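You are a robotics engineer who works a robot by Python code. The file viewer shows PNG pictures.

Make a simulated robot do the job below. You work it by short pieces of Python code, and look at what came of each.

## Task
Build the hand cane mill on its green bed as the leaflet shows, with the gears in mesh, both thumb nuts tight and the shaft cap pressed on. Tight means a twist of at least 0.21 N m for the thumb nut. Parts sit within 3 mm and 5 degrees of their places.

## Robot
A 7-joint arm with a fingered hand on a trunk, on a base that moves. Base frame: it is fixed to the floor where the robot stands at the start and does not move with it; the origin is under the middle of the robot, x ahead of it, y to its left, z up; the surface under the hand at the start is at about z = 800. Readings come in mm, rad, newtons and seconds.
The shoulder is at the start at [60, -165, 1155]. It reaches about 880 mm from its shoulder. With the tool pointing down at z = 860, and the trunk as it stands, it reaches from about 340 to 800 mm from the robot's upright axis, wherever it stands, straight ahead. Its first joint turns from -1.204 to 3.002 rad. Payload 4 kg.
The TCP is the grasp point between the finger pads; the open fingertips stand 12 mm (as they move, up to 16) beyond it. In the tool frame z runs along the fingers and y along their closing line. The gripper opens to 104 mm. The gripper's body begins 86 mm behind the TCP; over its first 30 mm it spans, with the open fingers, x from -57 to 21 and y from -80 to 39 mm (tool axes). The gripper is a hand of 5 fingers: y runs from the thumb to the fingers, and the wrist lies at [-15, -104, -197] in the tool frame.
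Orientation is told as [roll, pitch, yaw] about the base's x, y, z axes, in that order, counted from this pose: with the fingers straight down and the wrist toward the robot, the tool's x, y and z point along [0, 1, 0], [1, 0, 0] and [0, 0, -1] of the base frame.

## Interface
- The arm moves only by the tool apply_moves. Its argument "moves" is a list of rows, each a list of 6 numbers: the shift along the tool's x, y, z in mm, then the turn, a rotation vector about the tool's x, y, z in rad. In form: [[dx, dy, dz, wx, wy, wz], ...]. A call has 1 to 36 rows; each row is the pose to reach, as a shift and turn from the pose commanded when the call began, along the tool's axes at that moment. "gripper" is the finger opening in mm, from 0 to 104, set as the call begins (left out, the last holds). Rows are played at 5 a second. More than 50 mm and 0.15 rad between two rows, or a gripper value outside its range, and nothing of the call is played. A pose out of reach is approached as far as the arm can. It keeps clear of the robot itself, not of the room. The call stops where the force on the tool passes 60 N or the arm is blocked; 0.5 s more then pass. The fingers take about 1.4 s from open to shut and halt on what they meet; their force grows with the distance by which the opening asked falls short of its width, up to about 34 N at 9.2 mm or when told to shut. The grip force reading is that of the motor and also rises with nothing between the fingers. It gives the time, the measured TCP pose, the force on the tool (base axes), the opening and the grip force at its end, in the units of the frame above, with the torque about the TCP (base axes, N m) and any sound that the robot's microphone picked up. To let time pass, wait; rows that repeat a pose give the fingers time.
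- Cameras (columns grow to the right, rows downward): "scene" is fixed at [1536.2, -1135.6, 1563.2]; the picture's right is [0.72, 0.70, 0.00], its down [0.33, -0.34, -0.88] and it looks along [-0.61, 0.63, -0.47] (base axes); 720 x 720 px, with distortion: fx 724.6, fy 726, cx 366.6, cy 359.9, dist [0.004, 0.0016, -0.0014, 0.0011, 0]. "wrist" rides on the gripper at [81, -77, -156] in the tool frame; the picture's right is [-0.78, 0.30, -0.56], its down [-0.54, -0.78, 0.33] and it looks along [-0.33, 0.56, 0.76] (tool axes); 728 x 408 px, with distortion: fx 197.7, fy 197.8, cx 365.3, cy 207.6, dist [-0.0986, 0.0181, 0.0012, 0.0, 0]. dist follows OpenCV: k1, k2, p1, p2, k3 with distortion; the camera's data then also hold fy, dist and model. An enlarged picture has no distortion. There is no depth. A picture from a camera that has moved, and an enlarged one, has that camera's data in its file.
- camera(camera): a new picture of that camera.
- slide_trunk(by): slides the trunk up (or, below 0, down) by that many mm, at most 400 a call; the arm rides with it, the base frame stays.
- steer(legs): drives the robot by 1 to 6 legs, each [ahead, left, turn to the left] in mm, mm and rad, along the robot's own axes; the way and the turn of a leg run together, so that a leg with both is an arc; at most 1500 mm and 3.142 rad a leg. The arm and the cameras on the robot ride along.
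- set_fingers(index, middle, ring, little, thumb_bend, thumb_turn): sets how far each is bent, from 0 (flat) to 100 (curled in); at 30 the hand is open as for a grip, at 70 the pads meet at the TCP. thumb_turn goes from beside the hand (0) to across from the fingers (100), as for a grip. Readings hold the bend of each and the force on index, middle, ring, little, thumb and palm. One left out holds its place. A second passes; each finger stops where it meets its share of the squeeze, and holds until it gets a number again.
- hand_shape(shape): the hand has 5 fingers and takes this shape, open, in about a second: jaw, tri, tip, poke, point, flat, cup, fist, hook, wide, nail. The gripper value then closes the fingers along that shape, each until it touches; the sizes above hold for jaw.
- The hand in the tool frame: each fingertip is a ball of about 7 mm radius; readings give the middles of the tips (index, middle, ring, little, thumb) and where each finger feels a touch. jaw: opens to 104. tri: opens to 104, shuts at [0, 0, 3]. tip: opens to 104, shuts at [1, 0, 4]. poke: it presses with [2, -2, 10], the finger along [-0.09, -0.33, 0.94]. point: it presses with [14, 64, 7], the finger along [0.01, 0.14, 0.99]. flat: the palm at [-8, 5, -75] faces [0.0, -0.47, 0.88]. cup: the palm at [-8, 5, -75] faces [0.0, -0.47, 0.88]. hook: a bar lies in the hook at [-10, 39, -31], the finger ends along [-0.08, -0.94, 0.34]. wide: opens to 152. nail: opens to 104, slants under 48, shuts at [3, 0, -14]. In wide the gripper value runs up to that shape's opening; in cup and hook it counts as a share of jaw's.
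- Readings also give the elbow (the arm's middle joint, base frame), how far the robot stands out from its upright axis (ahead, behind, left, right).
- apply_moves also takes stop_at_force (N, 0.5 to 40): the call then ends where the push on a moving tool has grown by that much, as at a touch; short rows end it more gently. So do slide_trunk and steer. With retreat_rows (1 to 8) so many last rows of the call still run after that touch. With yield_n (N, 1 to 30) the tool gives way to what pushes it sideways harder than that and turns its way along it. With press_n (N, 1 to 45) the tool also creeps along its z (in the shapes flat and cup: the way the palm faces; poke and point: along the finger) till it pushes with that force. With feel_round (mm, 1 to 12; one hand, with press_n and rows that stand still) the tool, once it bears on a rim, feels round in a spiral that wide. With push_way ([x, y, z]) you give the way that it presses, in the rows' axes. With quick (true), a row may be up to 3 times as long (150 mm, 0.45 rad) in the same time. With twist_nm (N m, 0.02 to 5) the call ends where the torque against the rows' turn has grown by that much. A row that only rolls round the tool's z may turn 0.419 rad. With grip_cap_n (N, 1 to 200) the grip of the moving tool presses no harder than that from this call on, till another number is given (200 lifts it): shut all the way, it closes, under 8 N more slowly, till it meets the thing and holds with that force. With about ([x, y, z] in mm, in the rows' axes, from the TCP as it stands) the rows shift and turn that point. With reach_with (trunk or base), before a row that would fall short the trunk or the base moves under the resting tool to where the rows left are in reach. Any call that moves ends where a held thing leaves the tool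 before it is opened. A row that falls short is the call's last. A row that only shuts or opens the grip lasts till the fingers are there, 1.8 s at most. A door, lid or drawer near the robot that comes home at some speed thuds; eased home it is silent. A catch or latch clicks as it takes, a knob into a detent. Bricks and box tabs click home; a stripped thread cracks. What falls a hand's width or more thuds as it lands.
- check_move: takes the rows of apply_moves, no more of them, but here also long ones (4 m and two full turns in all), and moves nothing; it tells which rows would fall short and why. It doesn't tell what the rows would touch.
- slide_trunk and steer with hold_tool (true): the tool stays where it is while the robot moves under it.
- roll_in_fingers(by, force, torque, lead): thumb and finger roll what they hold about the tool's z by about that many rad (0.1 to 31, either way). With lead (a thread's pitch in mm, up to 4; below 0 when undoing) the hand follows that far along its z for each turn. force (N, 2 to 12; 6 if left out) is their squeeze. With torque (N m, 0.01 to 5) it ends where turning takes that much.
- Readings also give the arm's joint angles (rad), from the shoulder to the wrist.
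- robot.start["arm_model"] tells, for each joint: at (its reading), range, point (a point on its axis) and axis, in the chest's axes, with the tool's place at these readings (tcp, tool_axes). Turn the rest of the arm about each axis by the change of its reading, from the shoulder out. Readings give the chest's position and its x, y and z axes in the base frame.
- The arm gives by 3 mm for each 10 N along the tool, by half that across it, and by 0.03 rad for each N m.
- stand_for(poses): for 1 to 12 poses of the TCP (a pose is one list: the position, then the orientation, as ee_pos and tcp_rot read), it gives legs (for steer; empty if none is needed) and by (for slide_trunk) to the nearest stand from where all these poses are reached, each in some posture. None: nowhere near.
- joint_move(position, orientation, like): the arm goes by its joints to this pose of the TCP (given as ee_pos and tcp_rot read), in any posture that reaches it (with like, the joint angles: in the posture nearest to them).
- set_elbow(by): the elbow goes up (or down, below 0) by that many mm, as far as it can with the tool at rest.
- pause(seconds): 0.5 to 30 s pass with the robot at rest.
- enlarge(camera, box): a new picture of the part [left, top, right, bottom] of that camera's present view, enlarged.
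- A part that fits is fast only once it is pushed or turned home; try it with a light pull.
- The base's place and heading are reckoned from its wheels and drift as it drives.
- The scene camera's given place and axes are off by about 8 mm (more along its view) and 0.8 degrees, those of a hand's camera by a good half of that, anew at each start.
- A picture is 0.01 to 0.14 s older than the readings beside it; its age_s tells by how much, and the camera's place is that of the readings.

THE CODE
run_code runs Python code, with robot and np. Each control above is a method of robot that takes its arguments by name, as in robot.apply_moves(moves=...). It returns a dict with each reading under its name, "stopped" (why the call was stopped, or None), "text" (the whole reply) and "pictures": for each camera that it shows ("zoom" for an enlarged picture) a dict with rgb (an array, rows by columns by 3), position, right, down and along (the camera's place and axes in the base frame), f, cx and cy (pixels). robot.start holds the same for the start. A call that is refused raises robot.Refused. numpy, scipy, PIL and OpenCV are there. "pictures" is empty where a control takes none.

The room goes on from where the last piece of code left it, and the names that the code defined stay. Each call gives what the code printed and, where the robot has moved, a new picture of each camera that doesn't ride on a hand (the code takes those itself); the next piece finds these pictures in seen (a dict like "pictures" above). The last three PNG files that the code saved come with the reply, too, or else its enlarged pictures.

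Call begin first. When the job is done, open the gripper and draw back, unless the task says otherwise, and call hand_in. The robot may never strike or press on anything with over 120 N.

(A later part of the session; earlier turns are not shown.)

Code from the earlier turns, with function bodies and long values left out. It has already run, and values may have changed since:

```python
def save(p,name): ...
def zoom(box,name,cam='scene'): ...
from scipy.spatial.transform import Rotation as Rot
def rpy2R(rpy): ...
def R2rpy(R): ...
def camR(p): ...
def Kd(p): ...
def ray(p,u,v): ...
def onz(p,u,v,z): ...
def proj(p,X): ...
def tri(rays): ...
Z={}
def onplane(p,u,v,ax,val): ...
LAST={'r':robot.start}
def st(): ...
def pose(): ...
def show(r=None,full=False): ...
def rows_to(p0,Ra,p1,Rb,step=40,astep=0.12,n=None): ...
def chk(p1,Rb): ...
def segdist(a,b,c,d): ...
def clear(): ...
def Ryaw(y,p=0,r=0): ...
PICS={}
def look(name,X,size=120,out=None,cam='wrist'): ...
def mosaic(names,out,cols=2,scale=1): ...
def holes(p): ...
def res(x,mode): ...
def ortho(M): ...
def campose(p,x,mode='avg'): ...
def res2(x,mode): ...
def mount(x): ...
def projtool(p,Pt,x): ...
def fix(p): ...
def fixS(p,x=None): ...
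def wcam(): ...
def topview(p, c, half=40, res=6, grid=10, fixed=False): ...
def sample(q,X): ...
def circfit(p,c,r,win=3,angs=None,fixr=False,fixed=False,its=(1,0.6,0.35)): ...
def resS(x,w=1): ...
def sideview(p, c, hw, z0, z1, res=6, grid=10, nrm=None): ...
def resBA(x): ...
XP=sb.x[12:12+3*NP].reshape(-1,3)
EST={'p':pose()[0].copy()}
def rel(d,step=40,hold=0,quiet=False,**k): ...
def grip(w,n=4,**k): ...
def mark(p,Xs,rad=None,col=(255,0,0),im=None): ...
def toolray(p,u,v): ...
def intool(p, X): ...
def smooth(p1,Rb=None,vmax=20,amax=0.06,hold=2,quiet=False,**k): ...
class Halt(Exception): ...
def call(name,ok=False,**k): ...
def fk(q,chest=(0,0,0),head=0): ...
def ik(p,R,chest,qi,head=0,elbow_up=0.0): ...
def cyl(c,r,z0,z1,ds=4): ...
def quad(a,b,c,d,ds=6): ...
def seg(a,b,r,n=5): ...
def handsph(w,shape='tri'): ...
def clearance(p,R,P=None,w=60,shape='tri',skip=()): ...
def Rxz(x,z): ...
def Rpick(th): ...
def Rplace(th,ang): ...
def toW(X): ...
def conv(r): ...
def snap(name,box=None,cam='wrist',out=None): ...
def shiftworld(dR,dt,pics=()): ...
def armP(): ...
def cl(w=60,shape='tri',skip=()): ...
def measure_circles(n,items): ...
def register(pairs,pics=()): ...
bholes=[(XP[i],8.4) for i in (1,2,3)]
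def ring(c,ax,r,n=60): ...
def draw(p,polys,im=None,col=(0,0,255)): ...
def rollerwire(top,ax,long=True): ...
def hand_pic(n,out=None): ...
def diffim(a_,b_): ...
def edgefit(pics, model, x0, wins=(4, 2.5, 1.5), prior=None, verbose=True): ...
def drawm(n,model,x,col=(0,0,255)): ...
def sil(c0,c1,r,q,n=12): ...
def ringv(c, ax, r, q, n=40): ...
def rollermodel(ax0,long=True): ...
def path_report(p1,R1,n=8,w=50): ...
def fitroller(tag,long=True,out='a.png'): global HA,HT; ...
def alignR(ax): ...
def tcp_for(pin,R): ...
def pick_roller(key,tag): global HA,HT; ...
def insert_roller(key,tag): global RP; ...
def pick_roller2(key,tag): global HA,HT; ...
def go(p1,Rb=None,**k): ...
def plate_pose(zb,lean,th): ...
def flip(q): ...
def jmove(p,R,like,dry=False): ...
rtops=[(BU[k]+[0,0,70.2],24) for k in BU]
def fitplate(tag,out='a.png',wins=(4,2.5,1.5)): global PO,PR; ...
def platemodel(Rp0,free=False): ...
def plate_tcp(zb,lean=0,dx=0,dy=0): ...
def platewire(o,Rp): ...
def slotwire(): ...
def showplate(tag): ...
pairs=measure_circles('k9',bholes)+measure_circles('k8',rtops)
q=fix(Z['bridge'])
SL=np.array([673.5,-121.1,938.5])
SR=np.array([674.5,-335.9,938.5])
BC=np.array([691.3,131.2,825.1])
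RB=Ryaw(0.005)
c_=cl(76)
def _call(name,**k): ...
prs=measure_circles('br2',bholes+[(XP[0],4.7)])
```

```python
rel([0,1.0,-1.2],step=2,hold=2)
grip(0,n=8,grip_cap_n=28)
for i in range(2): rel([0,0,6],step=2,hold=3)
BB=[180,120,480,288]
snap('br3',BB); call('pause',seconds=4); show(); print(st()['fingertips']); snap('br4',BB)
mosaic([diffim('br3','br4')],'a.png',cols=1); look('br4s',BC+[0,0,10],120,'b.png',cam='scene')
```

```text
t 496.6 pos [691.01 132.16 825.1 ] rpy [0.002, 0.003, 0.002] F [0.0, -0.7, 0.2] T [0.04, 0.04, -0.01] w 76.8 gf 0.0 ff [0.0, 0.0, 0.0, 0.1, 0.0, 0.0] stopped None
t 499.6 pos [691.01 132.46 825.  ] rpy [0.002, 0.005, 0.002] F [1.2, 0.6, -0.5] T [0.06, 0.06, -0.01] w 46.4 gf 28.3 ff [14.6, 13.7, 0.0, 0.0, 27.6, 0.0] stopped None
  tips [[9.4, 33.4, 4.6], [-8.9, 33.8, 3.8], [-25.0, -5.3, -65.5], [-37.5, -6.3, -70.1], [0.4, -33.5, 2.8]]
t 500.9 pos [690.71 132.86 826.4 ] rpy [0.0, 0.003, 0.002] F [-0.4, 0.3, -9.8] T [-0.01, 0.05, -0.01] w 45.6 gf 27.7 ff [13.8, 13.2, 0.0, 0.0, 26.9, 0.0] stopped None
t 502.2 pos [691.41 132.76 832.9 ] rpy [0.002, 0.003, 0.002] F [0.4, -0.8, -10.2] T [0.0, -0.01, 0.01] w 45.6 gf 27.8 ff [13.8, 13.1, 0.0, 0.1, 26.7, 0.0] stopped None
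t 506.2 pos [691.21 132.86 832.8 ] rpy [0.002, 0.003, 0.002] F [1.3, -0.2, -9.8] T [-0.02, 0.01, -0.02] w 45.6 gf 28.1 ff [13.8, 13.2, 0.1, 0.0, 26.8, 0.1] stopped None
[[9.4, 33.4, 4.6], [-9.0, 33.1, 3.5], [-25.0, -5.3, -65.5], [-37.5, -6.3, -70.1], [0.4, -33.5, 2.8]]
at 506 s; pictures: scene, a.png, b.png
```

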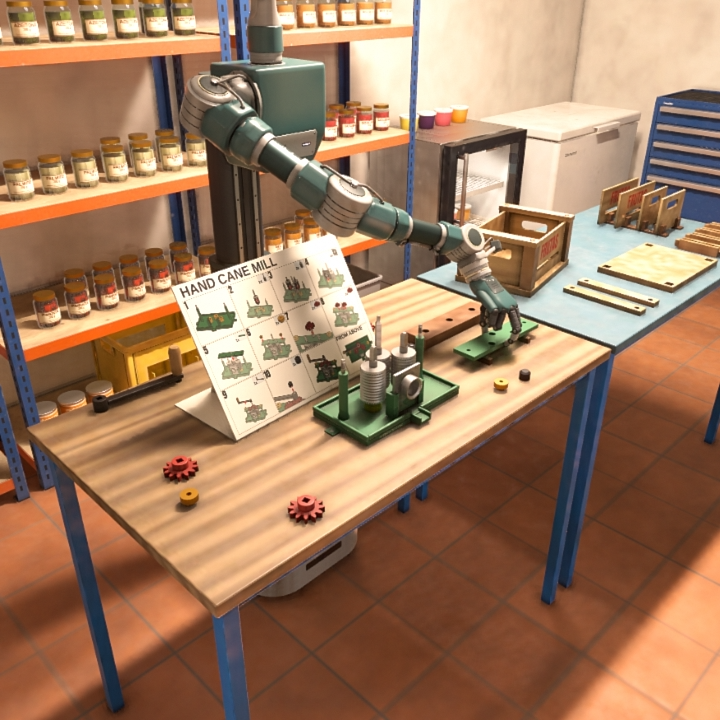

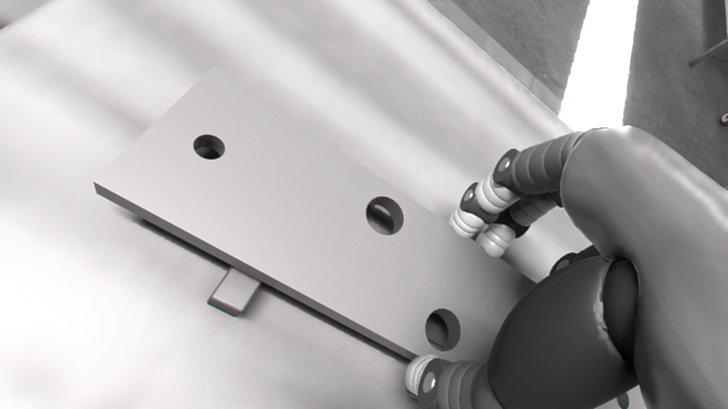

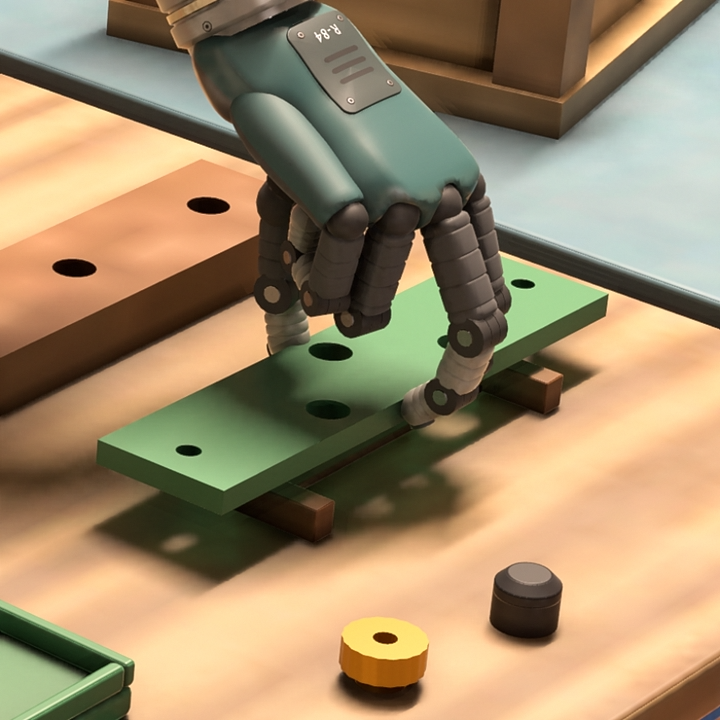

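```python
BH=np.array([(0,107.6,4.7),(14.8,42.5,8.4),(-14.9,0,8.4),(14.8,-42.5,8.4),(0,-107.6,4.7)])
def bridgemodel(Rb0):
    def fr(x): return x[:3],Rb0@Rot.from_rotvec(np.array(x[3:6])/100).as_matrix()
    def m(x,q):
        o,Rb=fr(x); n=Rb[:,2]; M=[]
        for hx,hy,hr in BH:
            P=ring(o+Rb@[hx,hy,0],n,hr,30); M.append((P,np.ones(30,bool)))
        def line(a_,b_,k): t=np.linspace(0.04,0.96,k)[:,None]; return o+(np.array(a_)+(np.array(b_)-np.array(a_))*t)@Rb.T
        hw,hl=28.65,124.5
        for a_,b_,nr,k in [((hw,hl),(hw,-hl),(1,0),40),((-hw,hl),(-hw,-hl),(-1,0),40),((-hw,hl),(hw,hl),(0,1),14),((-hw,-hl),(hw,-hl),(0,-1),14)]:
            for zf in (0,-10):
                P=line(a_+(zf,),b_+(zf,),k); side=((q['position']-P)@(Rb@np.array(nr+(0,))))>0
                M.append((P,side|(zf==0)))
        return M
    m.fr=fr
    return m
def fitbridge(tag,out='a.png',wins=(3,2,1.2,0.8),both=True):
    global BO,BR
    pp,RR=pose(); snap(tag,BB); look(tag+'s',pp+RR@BO,150,cam='scene')
    m=bridgemodel(RR@BR); x=edgefit([tag,tag+'s'],m,np.r_[pp+RR@BO,0,0,0],wins=wins); o,Rb=m.fr(x)
    mosaic([drawm(tag,m,x),drawm(tag+'s',m,x)],out)
    BO=RR.T@(o-pp); BR=RR.T@Rb; print('o',o,'rpy',np.round(Rot.from_matrix(Rb).as_euler('xyz'),4).tolist(),'| in hand',BO,'ends',o+Rb@[0,107.6,0],o+Rb@[0,-107.6,0])
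    return o,Rb
pp,RR=pose(); BO=np.array([0.5,0,0.]); BR=RR.T@Rot.from_euler('z',0.005).as_matrix()
o,Rb=fitbridge('br5',wins=(4,3,2,1.2,0.8))
m=bridgemodel(Rb); x=edgefit(['br5'],m,np.r_[o,0,0,0],wins=(2,1.2,0.8),prior=[2,2,2,2,2,2]); print('wrist only, tool frame',intool(PICS['br5'],x[:3]))
```

```text
fit [690.7  133.28 832.73  -1.2   -0.54  -0.48] n 508 inl 0.88
o [690.7  133.28 832.73] rpy [-0.012, -0.0055, 0.0002] | in hand [ 0.42 -0.51  0.07] ends [690.68 240.87 831.44] [690.71  25.69 834.03]
fit [690.98 133.5  832.73  -0.4   -1.46   0.2 ] n 224 inl 0.94
wrist only, tool frame [ 0.95  0.21 -0.11]
at 506 s; pictures: a.png
```

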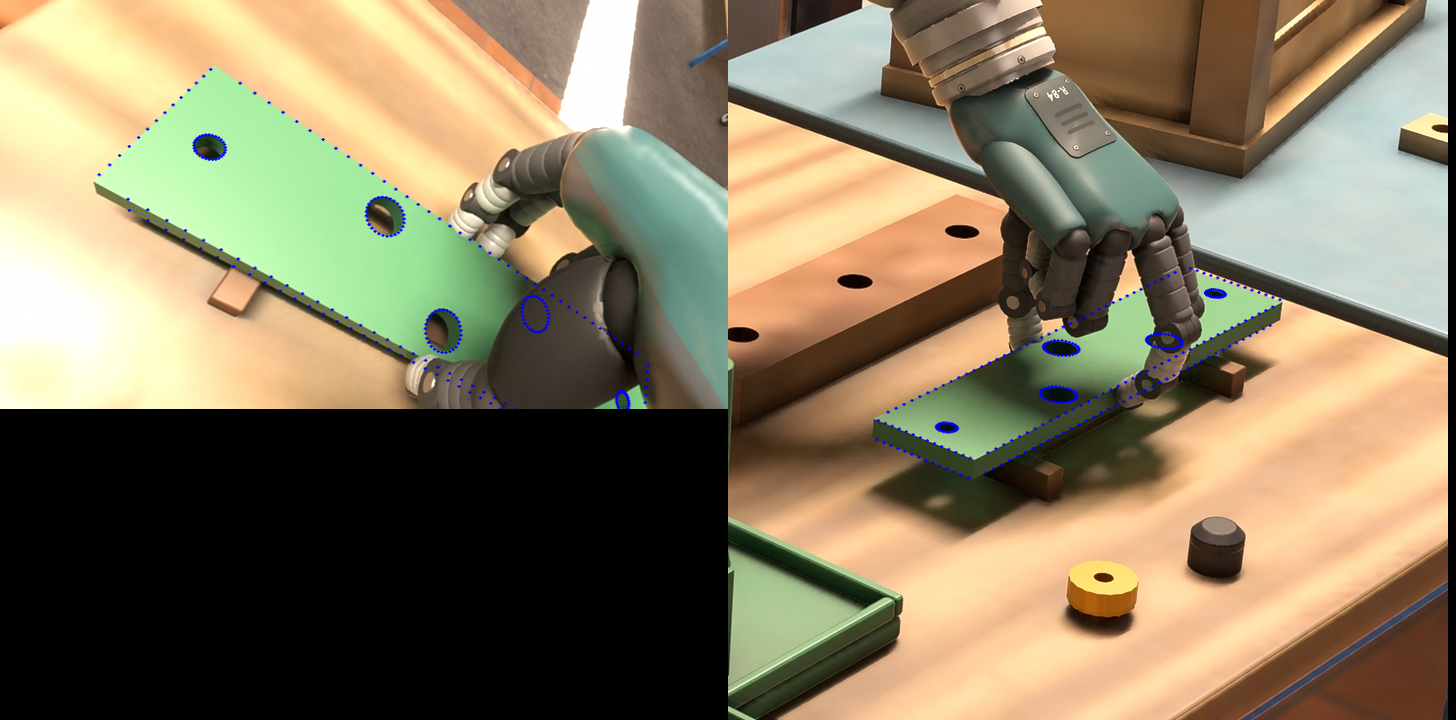

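```python
for i in range(5):
    r=rel([0,0,-3],step=1.5,hold=2)
    if r['force'][2]>-2: break
grip(70,n=4)
RB=Ryaw(0.003,-0.02)
go([691.2,133.3,820.6],RB,step=2,stop_at_force=3)
look('br2',BC+[0,30,0],260); prs=measure_circles('br2',bholes+[(XP[0],4.7)]); t_=intool(PICS['br2'],BC+np.mean([a_-b_ for a_,b_ in prs],0)); print(t_)
grip(0,n=8,grip_cap_n=200)
for i in range(2): rel([0,0,7],step=2,hold=3)
pp,RR=pose(); BO=t_.copy(); BR=RR.T@np.eye(3)
o,Rb=fitbridge('br6',wins=(4,3,2,1.2,0.8)); print(st()['fingertips'])
```

```text
t 507.1 pos [690.82 131.66 829.8 ] rpy [0.002, 0.003, 0.002] F [0.0, -0.3, -10.1] T [0.0, 0.0, 0.0] w 45.3 gf 28.0 ff [13.5, 13.0, 0.0, 0.0, 26.4, 0.0] stopped None
t 508.0 pos [690.51 132.86 826.2 ] rpy [0.002, 0.003, 0.002] F [0.0, -0.4, -9.8] T [-0.01, -0.01, 0.0] w 45.3 gf 27.2 ff [13.9, 12.9, 0.1, 0.0, 26.6, 0.0] stopped None
t 508.9 pos [691.31 132.96 824.7 ] rpy [0.002, 0.005, 0.002] F [-0.2, 1.5, -6.6] T [-0.04, 0.02, -0.05] w 45.3 gf 27.8 ff [13.7, 13.0, 0.0, 0.0, 26.6, 0.1] stopped None
t 509.8 pos [690.91 132.16 824.6 ] rpy [0.002, 0.003, 0.002] F [-0.6, 0.1, 0.8] T [-0.01, 0.09, 0.01] w 45.3 gf 28.1 ff [13.7, 13.2, 0.0, 0.0, 27.5, 0.0] stopped None
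t 511.6 pos [691.22 131.76 824.2 ] rpy [0.002, 0.003, 0.002] F [-0.5, -0.3, -0.6] T [0.0, -0.02, 0.0] w 71.4 gf 0.2 ff [0.1, 0.0, 0.1, 0.0, 0.0, 0.0] stopped None
  tips [[9.8, 42.3, 4.7], [-8.9, 42.5, 4.4], [-25.3, -7.0, -55.8], [-36.3, -8.7, -61.6], [0.2, -43.9, 2.5]]
t 512.6 pos [691.31 133.26 820.1 ] rpy [0.001, -0.021, 0.002] F [-0.7, 0.2, -0.4] T [-0.02, 0.02, 0.0] w 71.4 gf 0.1 ff [0.0, 0.0, 0.1, 0.0, 0.0, 0.0] stopped None
  err 0.51 0.0015 fore 113 elbow [481.0, -156.0, 1147.0] q [1.016, -0.29, -1.81, 0.827, -2.676, 1.086, -1.541] chest 1319.1999999999998
   br2 [705.67 173.86 825.05] [-0.96  1.88  0.  ] 8.3 1.0
   br2 [676.18 131.23 825.08] [-0.43  1.93  0.  ] 8.32 1.0
   br2 [706.11  89.   825.04] [1.22 3.31 0.  ] 9.74 0.33
   br2 [690.76 238.94 825.11] [-1.53  1.27  0.  ] 4.66 1.0
[-0.07 -0.95 -4.8 ]
t 515.2 pos [691.51 133.07 820.4 ] rpy [0.0, -0.016, 0.005] F [-0.1, 0.7, 0.7] T [0.0, 0.08, 0.07] w 43.2 gf 33.7 ff [16.9, 16.9, 0.1, 0.0, 33.7, 0.0] stopped None
  tips [[8.9, 31.9, 3.7], [-8.9, 31.0, 4.1], [-25.3, -4.1, -66.2], [-37.0, -6.0, -70.1], [0.1, -33.9, 2.5]]
t 516.7 pos [691.31 133.26 825.3 ] rpy [-0.001, -0.02, 0.002] F [-0.3, -0.4, -9.0] T [0.01, -0.03, 0.0] w 42.0 gf 33.7 ff [16.6, 16.5, 0.0, 0.0, 33.0, 0.0] stopped None
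t 518.2 pos [691.8  134.67 835.9 ] rpy [-0.001, -0.02, 0.002] F [-0.5, 0.0, -9.3] T [0.01, 0.01, 0.04] w 42.1 gf 33.8 ff [16.4, 16.7, 0.0, 0.1, 33.2, 0.0] stopped None
fit [689.68 133.45 838.65   0.29  -0.8    0.68] n 506 inl 0.92
o [689.68 133.45 838.65] rpy [0.0029, -0.008, 0.0068] | in hand [-1.21 -2.07 -2.79] ends [688.95 241.05 838.96] [690.41  25.86 838.34]
[[8.3, 31.9, 3.9], [-8.9, 31.0, 4.1], [-25.3, -4.1, -66.2], [-37.1, -6.1, -70.9], [0.1, -33.9, 2.5]]
at 518 s; pictures: scene, a.png
```

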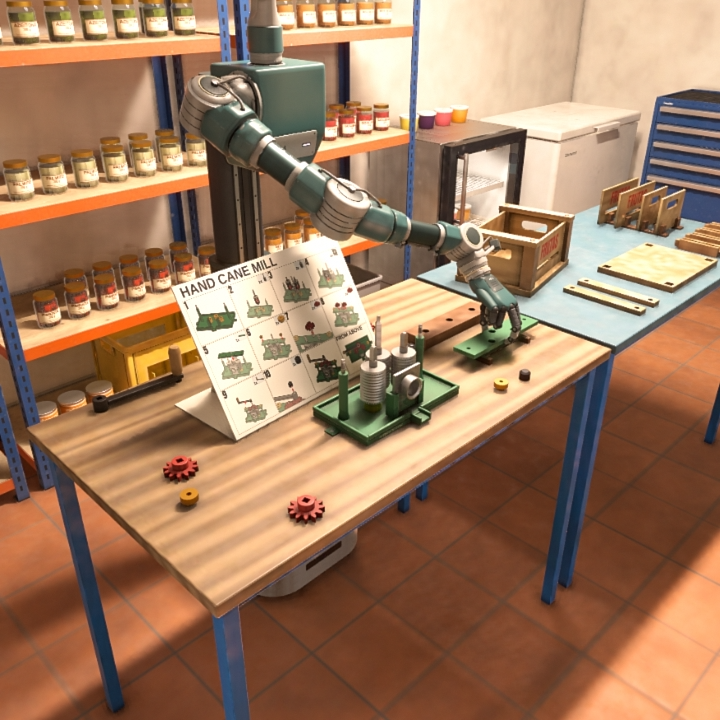

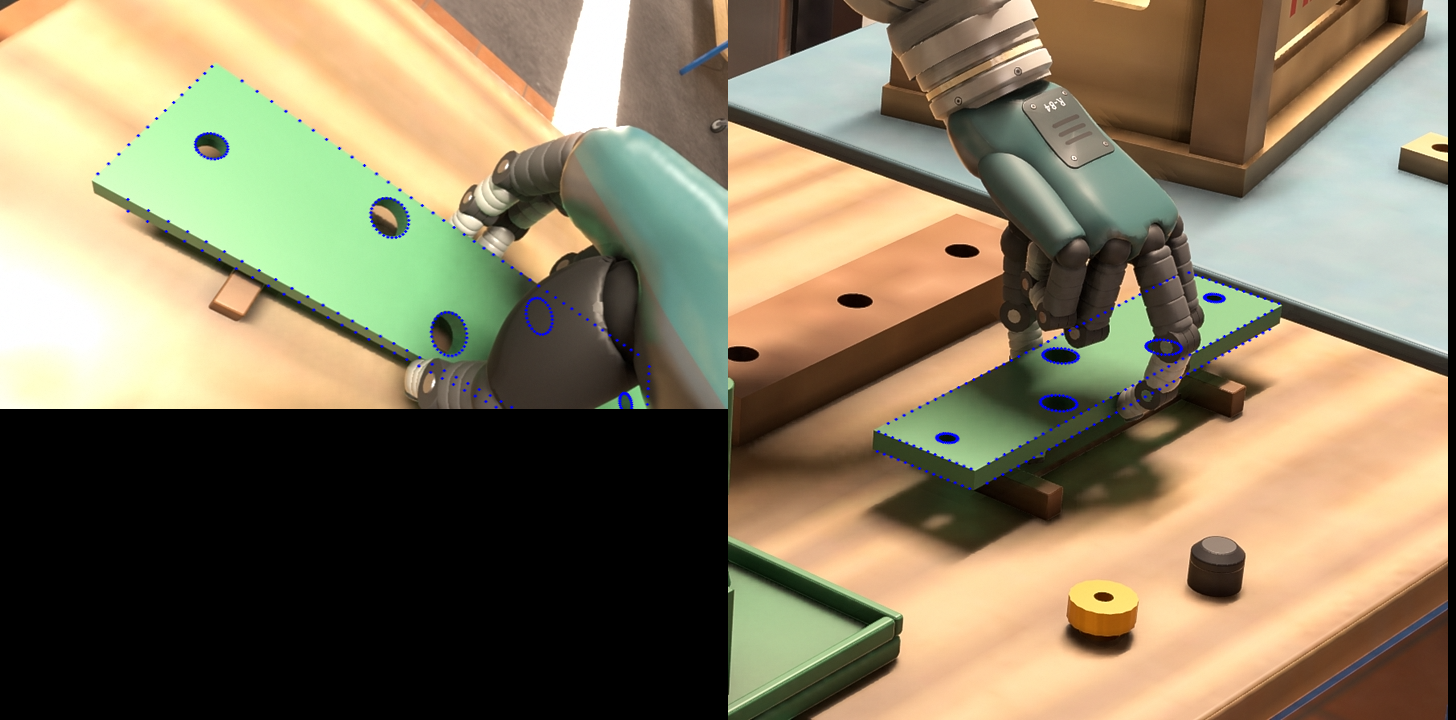

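```python
call('pause',seconds=5); snap('br7',BB); print(st()['fingertips'],st()['width'])
m=bridgemodel(Rb); x0=edgefit(['br6'],m,np.r_[o,0,0,0],wins=(2,1.2,0.8),prior=[2]*6); x1=edgefit(['br7'],m,np.r_[o,0,0,0],wins=(2,1.2,0.8),prior=[2]*6)
d0=intool(PICS['br6'],x0[:3]); d1=intool(PICS['br7'],x1[:3]); print(d0,d1)
assert np.linalg.norm(d0-d1)<0.8
smooth([691,125,930],RB,vmax=10)
smooth([685,60,1012],RB,vmax=12); print(st()['fingertips'])
snap('br8',BB); x2=edgefit(['br8'],bridgemodel(pose()[1]@BR),np.r_[pose()[0]+pose()[1]@BO,0,0,0],wins=(3,2,1.2,0.8),prior=[2]*6); d2=intool(PICS['br8'],x2[:3]); print(d2)
assert abs(d2[2]-d0[2])<2
smooth([675,-228,1012],RB,vmax=16); print(st()['fingertips'],cl(46))
o,Rb=fitbridge('br9')
```

```text
[[8.3, 31.9, 3.9], [-8.9, 31.0, 4.1], [-25.3, -4.1, -66.2], [-37.1, -6.1, -70.9], [0.1, -33.9, 2.5]] 42.1
fit [690.04 133.72 838.46  -0.28  -0.84   0.18] n 215 inl 0.95
fit [689.99 133.76 838.48  -0.45  -1.07   0.12] n 212 inl 0.95
[-0.14 -0.79 -2.82] [-0.11 -0.85 -2.94]
t 526.9 pos [690.76 124.86 929.2 ] rpy [-0.001, -0.02, 0.002] F [0.1, -0.1, -9.8] T [-0.02, -0.02, 0.01] w 41.4 gf 33.5 ff [16.4, 16.0, 0.0, 0.0, 32.6, 0.1] stopped None
  err 0.85 0.0012 fore 161 elbow [514.0, -201.0, 1181.0] q [1.145, -0.154, -1.637, 1.201, -2.644, 1.363, -1.599] chest 1320.0999999999997
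t 530.2 pos [ 684.08   59.12 1011.8 ] rpy [0.001, -0.02, 0.002] F [-0.2, 0.6, -9.3] T [-0.02, -0.01, 0.03] w 41.4 gf 33.8 ff [16.5, 15.7, 0.1, 0.0, 32.3, 0.0] stopped None
  err 1.29 0.0011 fore 207 elbow [541.0, -271.0, 1222.0] q [1.274, 0.068, -1.566, 1.569, -2.536, 1.529, -1.599] chest 1319.7999999999997
[[9.2, 32.4, 4.1], [-6.7, 31.3, 5.0], [-25.3, -4.1, -66.2], [-37.1, -6.1, -70.9], [1.9, -33.8, 2.5]]
fit [ 682.55   60.33 1014.44    2.48   -0.72   -0.98] n 219 inl 0.93
[ 1.2  -0.97 -2.35]
t 537.1 pos [ 676.94 -228.94 1013.2 ] rpy [0.001, -0.02, 0.002] F [0.8, -0.1, -9.4] T [0.0, 0.01, 0.01] w 41.4 gf 34.0 ff [16.6, 16.8, 0.1, 0.0, 33.5, 0.0] stopped None
  err 2.47 0.0011 fore 185 elbow [431.0, -532.0, 1249.0] q [1.26, 0.909, -1.557, 2.079, -2.503, 1.26, -1.799] chest 1318.6999999999998
[[9.8, 31.9, 4.8], [-7.6, 32.1, 5.3], [-25.3, -4.1, -66.2], [-37.1, -6.1, -70.9], [2.0, -34.0, 2.9]] {'rear': (12, 'hand'), 'R': (58, 'hand'), 'L': (59, 'hand')}
fit [ 674.85 -228.95 1015.29    2.94    0.49   -0.03] n 492 inl 0.9
o [ 674.85 -228.95 1015.29] rpy [0.0344, -0.0031, 0.0066] | in hand [-0.01 -2.05 -2.13] ends [ 674.13 -121.42 1018.99] [ 675.58 -336.49 1011.6 ]
at 537 s; pictures: scene, a.png
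```

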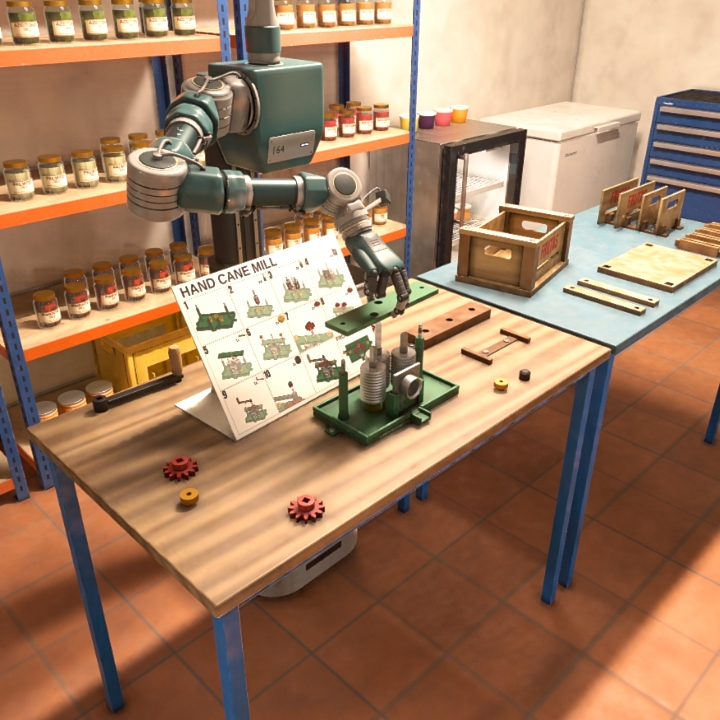

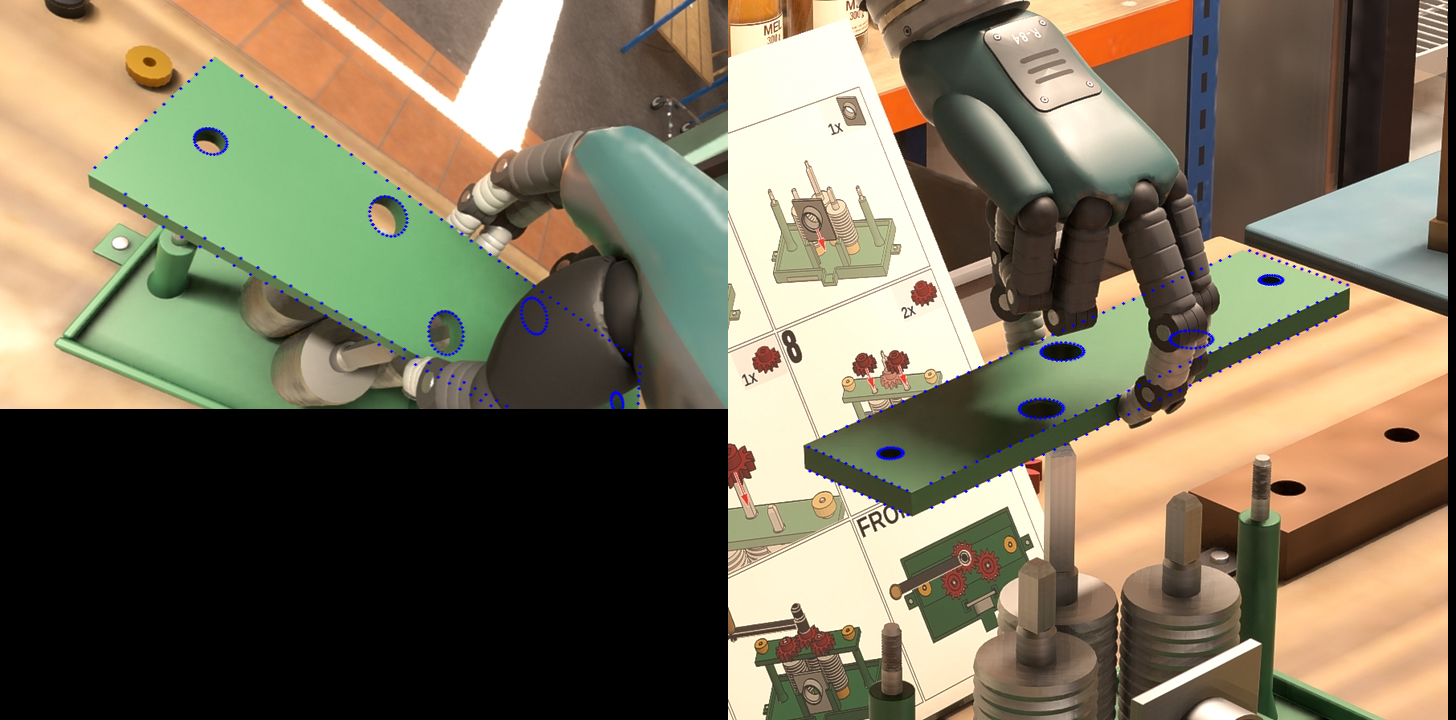

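```python
BT=(SL+SR)/2; RBT=Rot.from_euler('z',0.0047).as_matrix()
def bridge_tcp(z,dxy=(0,0)):
    R=RBT@BR.T; return np.array([BT[0]+dxy[0],BT[1]+dxy[1],z])-R@BO,R
def bridge_to(z,o,Rb,gain=1.0,**k):
    # relative correction from the measured bridge pose
    pp,RR=pose(); dR=Rot.from_rotvec(gain*Rot.from_matrix(RBT@Rb.T).as_rotvec()).as_matrix()
    d=np.array([gain*(BT[0]-o[0]),gain*(BT[1]-o[1]),z-o[2]])
    return go(EST['p']+d,dR@RR,**k)
bridge_to(1003,o,Rb,step=4,astep=0.01)
o,Rb=fitbridge('bra')
r=bridge_to(964,o,Rb,gain=0.7,step=3,stop_at_force=4)
o,Rb=fitbridge('brb'); print(st()['fingertips'])
```

```text
t 538.4 pos [ 675.93 -227.04  999.8 ] rpy [-0.029, -0.018, 0.001] F [-0.6, 0.9, -9.7] T [0.05, 0.0, -0.01] w 41.1 gf 33.6 ff [16.7, 15.9, 0.0, 0.0, 32.8, 0.0] stopped None
  err 1.37 0.0045 fore 179 elbow [437.0, -526.0, 1243.0] q [1.244, 0.885, -1.576, 2.063, -2.539, 1.279, -1.791] chest 1318.6999999999998
fit [ 673.55 -226.6  1002.59    0.06   -0.23   -0.8 ] n 508 inl 0.95
o [ 673.55 -226.6  1002.59] rpy [0.005, -0.0032, -0.0028] | in hand [ 0.36 -2.32 -2.84] ends [ 673.86 -119.01 1003.13] [ 673.25 -334.2  1002.05]
t 541.7 pos [ 675.54 -229.24  961.3 ] rpy [-0.035, -0.013, 0.012] F [0.4, 0.5, -10.9] T [-0.03, -0.01, -0.01] w 41.1 gf 33.9 ff [16.7, 16.0, 0.1, 0.0, 32.7, 0.1] stopped None
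  err 0.32 0.0067 fore 157 elbow [434.0, -523.0, 1228.0] q [1.18, 0.867, -1.607, 2.009, -2.616, 1.22, -1.775] chest 1318.6999999999998
fit [ 673.55 -228.73  964.06   -0.19    0.45   -0.24] n 501 inl 0.89
o [ 673.55 -228.73  964.06] rpy [-0.0029, 0.0063, 0.0057] | in hand [ 0.43 -1.94 -2.81] ends [ 672.94 -121.14  963.75] [ 674.17 -336.33  964.38]
[[9.8, 31.9, 4.8], [-8.3, 32.3, 3.9], [-25.3, -4.1, -66.2], [-37.1, -6.1, -70.9], [2.0, -34.0, 2.9]]
at 542 s; pictures: scene, a.png
```

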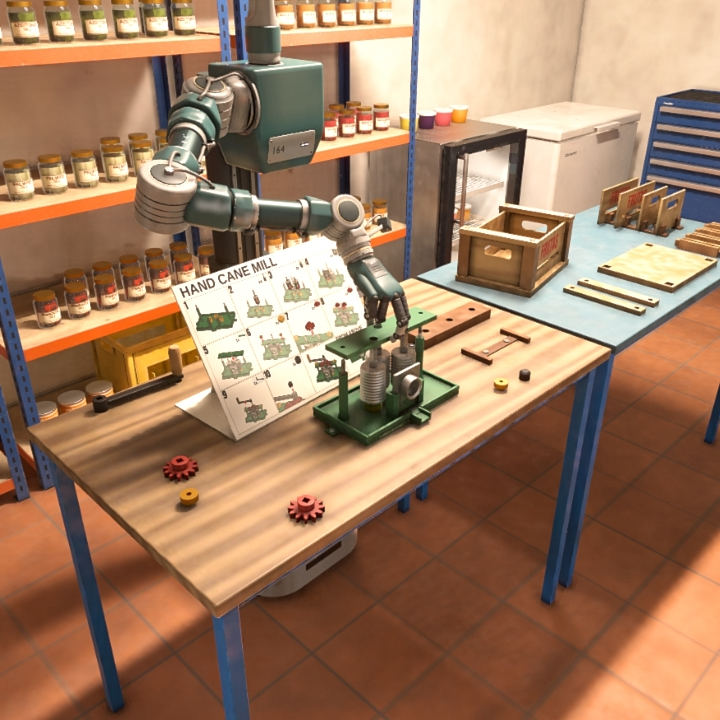

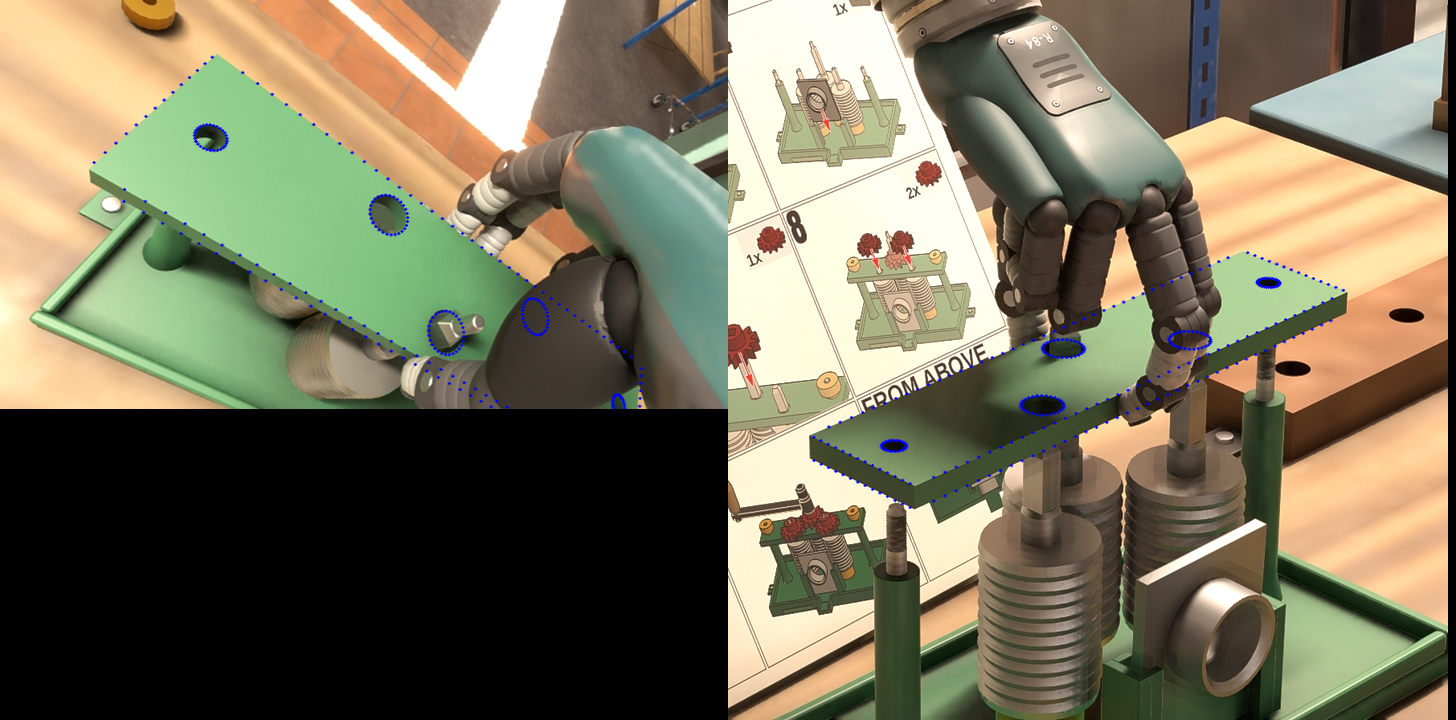

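```python
r=rel([0.4,0.2,-13],step=2,hold=2,stop_at_force=4)
o,Rb=fitbridge('brc',out='b.png')
if not r['stopped']:
    for i in range(7):
        r=rel([0,0,-3],step=1.5,hold=2)
        if r['force'][2]>-6 or abs(r['ft_torque'][0])>0.15: break
    o,Rb=fitbridge('brd')
```

```text
t 543.7 pos [ 676.14 -229.14  949.3 ] rpy [-0.035, -0.011, 0.012] F [-0.8, 0.9, -8.8] T [0.01, 0.01, -0.04] w 41.1 gf 34.1 ff [16.3, 16.0, 0.0, 0.0, 33.4, 0.0] stopped None
fit [ 674.46 -228.56  951.09    0.19   -0.25    0.69] n 505 inl 0.94
o [ 674.46 -228.56  951.09] rpy [-0.001, 0.0057, 0.0126] | in hand [ 0.53 -1.65 -1.83] ends [ 673.11 -120.97  950.98] [ 675.81 -336.15  951.2 ]
t 544.6 pos [ 676.64 -229.34  944.7 ] rpy [-0.035, -0.011, 0.012] F [-1.2, 1.1, -8.9] T [0.02, -0.01, 0.0] w 41.1 gf 33.8 ff [16.2, 16.0, 0.0, 0.1, 33.3, 0.0] stopped None
t 545.5 pos [ 675.65 -230.24  943.5 ] rpy [-0.035, -0.011, 0.012] F [-0.6, 0.0, -9.5] T [0.0, 0.02, -0.02] w 41.1 gf 33.9 ff [16.3, 16.2, 0.0, 0.1, 33.3, 0.1] stopped None
t 546.4 pos [ 676.43 -228.24  939.8 ] rpy [-0.035, -0.013, 0.012] F [0.5, 0.5, -9.4] T [-0.02, 0.03, -0.02] w 41.1 gf 34.1 ff [16.5, 16.6, 0.0, 0.0, 33.0, 0.1] stopped None
t 547.4 pos [ 676.43 -228.14  936.2 ] rpy [-0.035, -0.013, 0.01] F [0.5, 0.6, -9.6] T [-0.01, 0.0, -0.02] w 41.1 gf 33.7 ff [16.6, 16.2, 0.1, 0.1, 33.1, 0.0] stopped None
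t 548.3 pos [ 678.15 -230.23  935.  ] rpy [-0.035, -0.013, 0.012] F [-0.3, 1.3, -9.5] T [-0.01, -0.02, -0.06] w 41.1 gf 34.1 ff [16.5, 16.3, 0.0, 0.0, 33.3, 0.0] stopped None
t 549.2 pos [ 676.84 -228.94  929.3 ] rpy [-0.037, -0.011, 0.009] F [0.1, -0.1, -9.5] T [-0.01, -0.04, 0.01] w 41.1 gf 33.7 ff [16.5, 16.4, 0.1, 0.0, 33.1, 0.1] stopped None
t 550.1 pos [ 674.94 -229.25  927.4 ] rpy [-0.035, -0.014, 0.01] F [-0.8, 2.6, -9.6] T [-0.03, -0.03, -0.05] w 41.1 gf 34.2 ff [16.7, 16.5, 0.0, 0.0, 33.0, 0.0] stopped None
fit [ 673.73 -228.84  930.09    0.07    0.08   -0.25] n 502 inl 0.85
o [ 673.73 -228.84  930.09] rpy [-0.0003, 0.0035, 0.0081] | in hand [ 0.32 -1.17 -2.72] ends [ 672.86 -121.25  930.06] [ 674.6  -336.44  930.13]
at 550 s; pictures: scene, b.png, a.png
```

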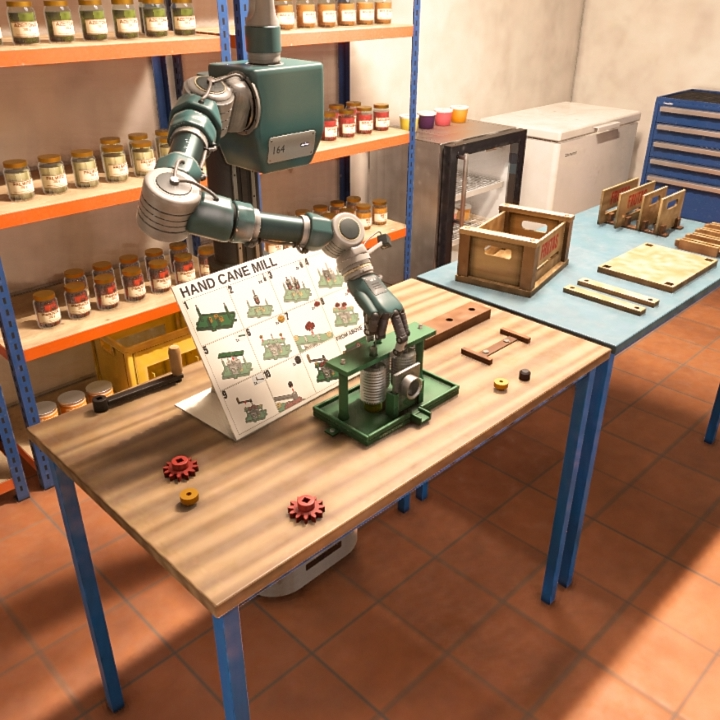

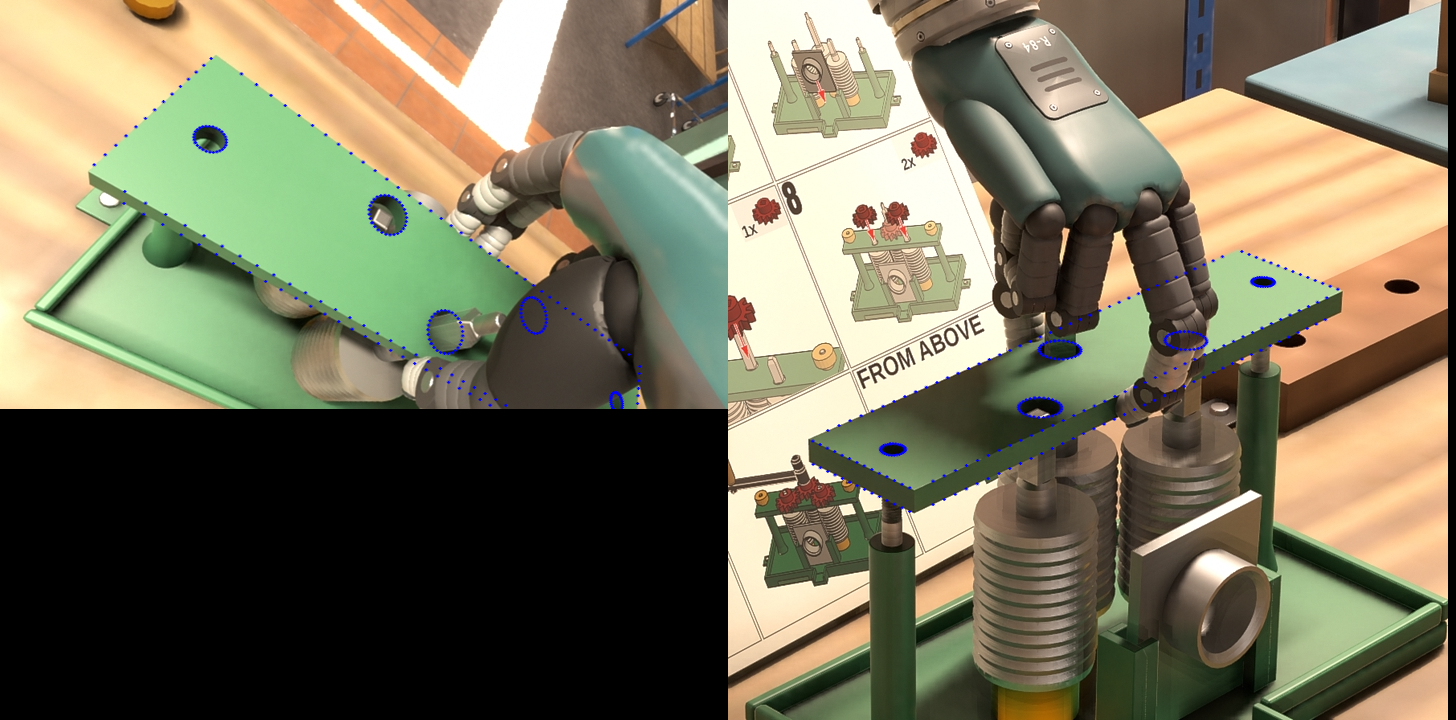

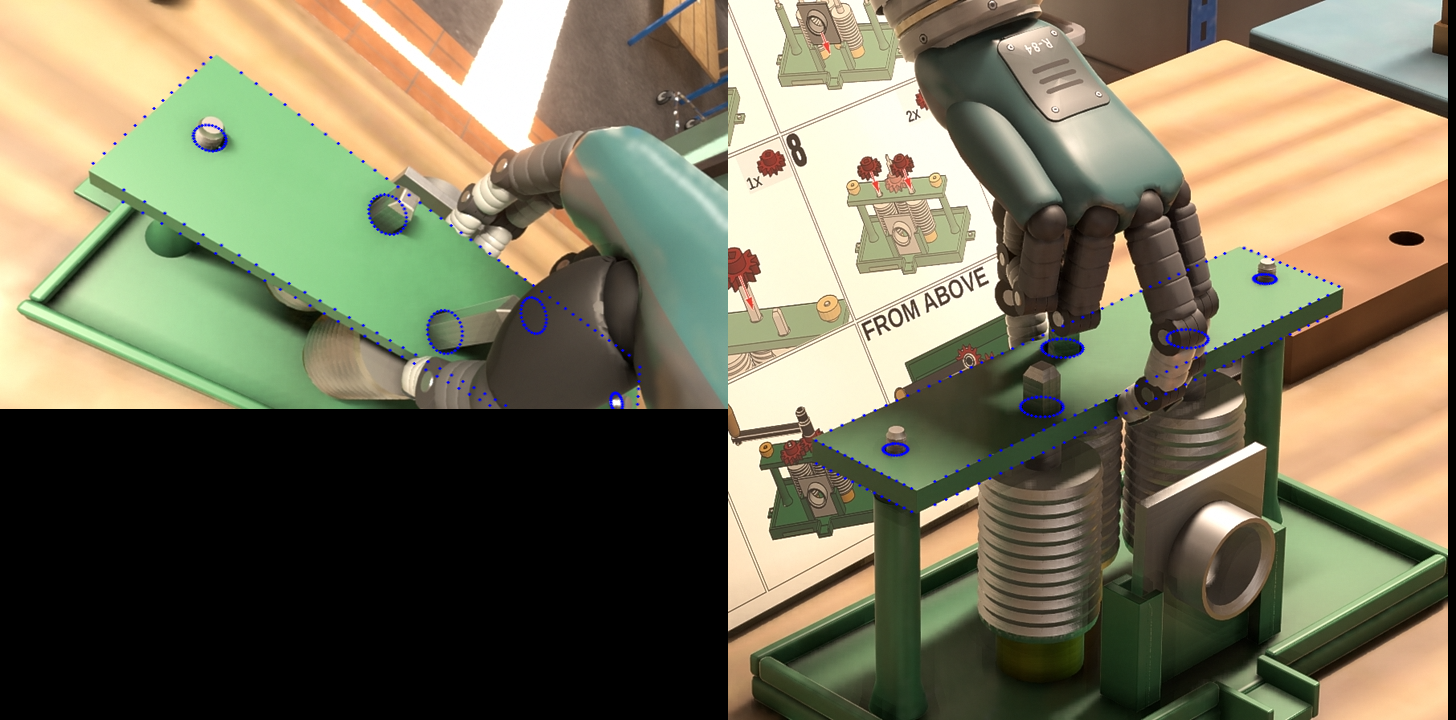

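```python
for i in range(7):
    F=np.array(st()['force']); 
    r=rel([np.clip(0.12*F[0],-.5,.5)*(abs(F[0])>1.3),np.clip(0.12*F[1],-.5,.5)*(abs(F[1])>1.3),-2],step=1,hold=2)
    if r['force'][2]>-2: break
o,Rb=fitbridge('bre')
```

```text
t 551.2 pos [ 675.44 -229.35  927.1 ] rpy [-0.035, -0.014, 0.01] F [-0.8, 1.7, -5.8] T [0.02, 0.0, 0.02] w 41.1 gf 34.4 ff [16.3, 16.2, 0.1, 0.0, 33.6, 0.1] stopped None
t 552.3 pos [ 677.04 -228.64  927.9 ] rpy [-0.035, -0.014, 0.01] F [-2.2, 0.3, 0.0] T [0.0, 0.01, -0.02] w 41.2 gf 33.9 ff [16.1, 16.4, 0.0, 0.0, 35.1, 0.0] stopped None
fit [ 674.56 -228.52  930.14    0.09   -0.05   -0.33] n 499 inl 0.89
o [ 674.56 -228.52  930.14] rpy [0.0005, 0.003, 0.0048] | in hand [ 0.07 -2.45 -2.27] ends [ 674.04 -120.92  930.2 ] [ 675.08 -336.12  930.08]
at 552 s; pictures: scene, a.png
```

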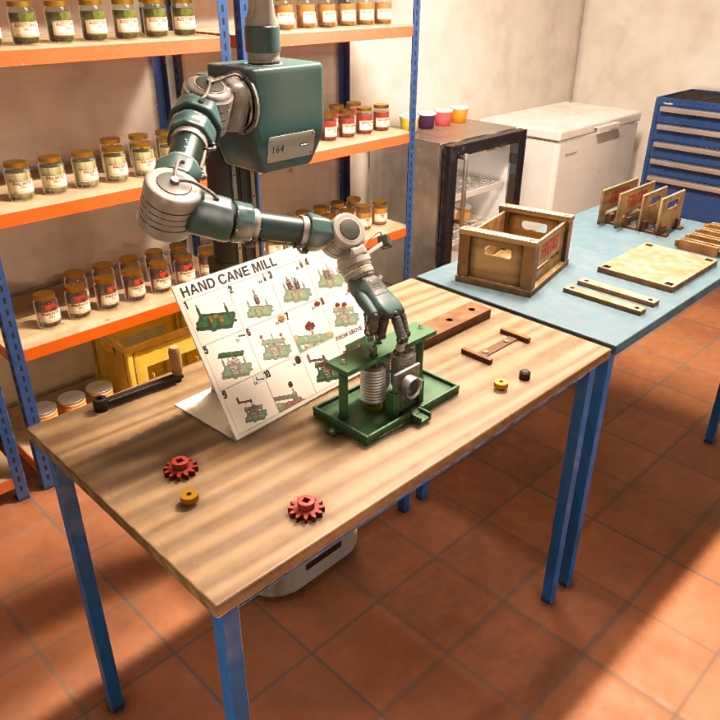

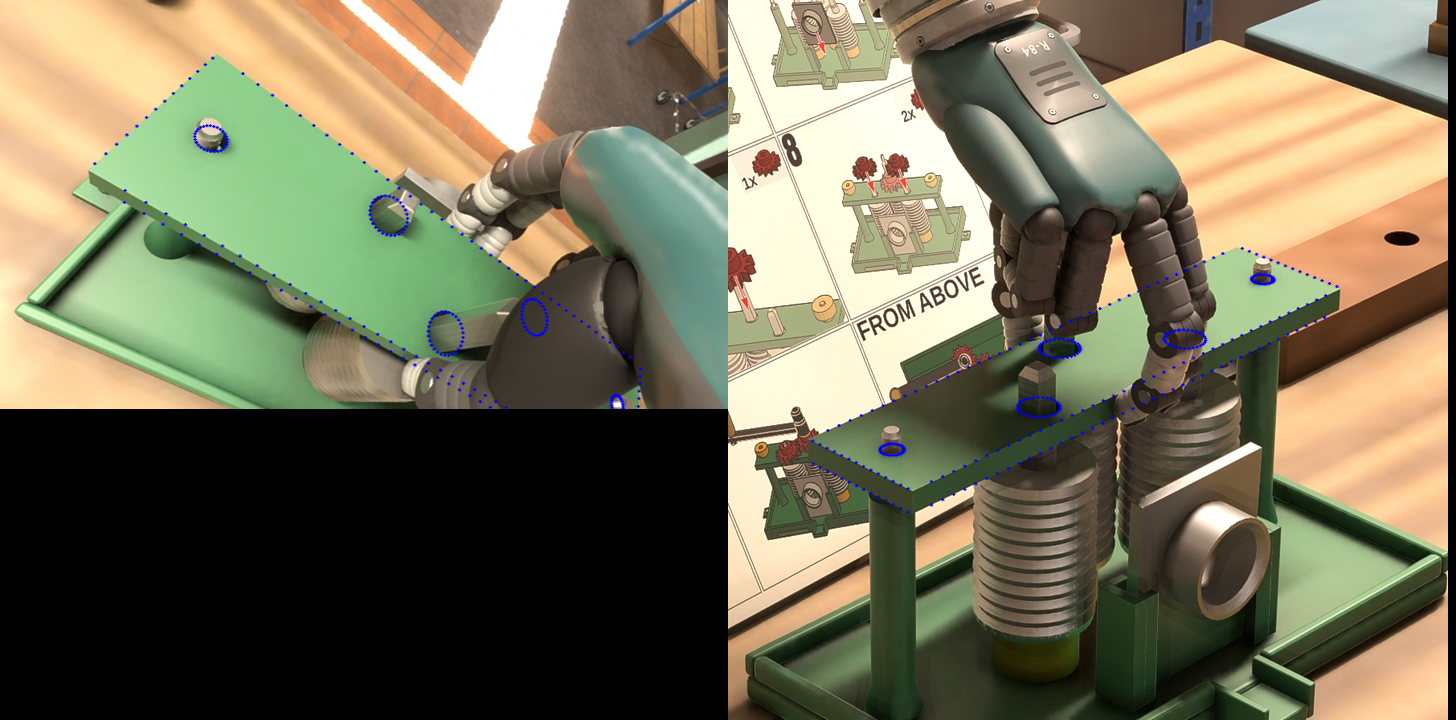

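```python
def wiggle(rad,turns=2,dz=0,n=12,yaw=0,c=(0,0),**k):
    _,Ra=pose(); rows=[]; N=turns*n
    for i in range(1,N+1):
        t=2*np.pi*i/n; a_=rad*min(1,i/3,(N-i)/3+0.0)
        d=np.array([a_*np.cos(t)+c[0]*min(1,i/3),a_*np.sin(t)+c[1]*min(1,i/3),dz*i/N])
        rows.append(list(Ra.T@d)+list(Ra.T@np.array([0,0,yaw*np.sin(t*1.5)*a_/max(rad,1e-6)])))
    r=call('apply_moves',moves=rows+[rows[-1]]*2,**k); show(); return r
r=rel([-1.2,0,1.0],step=1,hold=2)
r=wiggle(1.2,turns=2,dz=-1.0)
o,Rb=fitbridge('brf')
```

```text
t 553.2 pos [ 676.74 -228.74  928.  ] rpy [-0.035, -0.014, 0.01] F [0.7, 0.1, -1.9] T [0.02, 0.03, -0.06] w 41.3 gf 34.7 ff [17.4, 17.5, 0.0, 0.1, 33.5, 0.0] stopped None
t 558.5 pos [ 675.93 -228.14  924.4 ] rpy [-0.042, -0.018, 0.011] F [1.5, 1.3, -10.3] T [0.02, -0.02, -0.02] w 41.2 gf 33.8 ff [16.9, 17.4, 0.1, 0.0, 33.8, 0.1] stopped None
fit [ 673.06 -227.82  926.33    0.61   -0.24    0.27] n 502 inl 0.83
o [ 673.06 -227.82  926.33] rpy [-0.0004, -0.0034, 0.0083] | in hand [ 0.27 -2.83 -1.99] ends [ 672.17 -120.23  926.29] [ 673.96 -335.42  926.37]
at 559 s; pictures: scene, a.png
```

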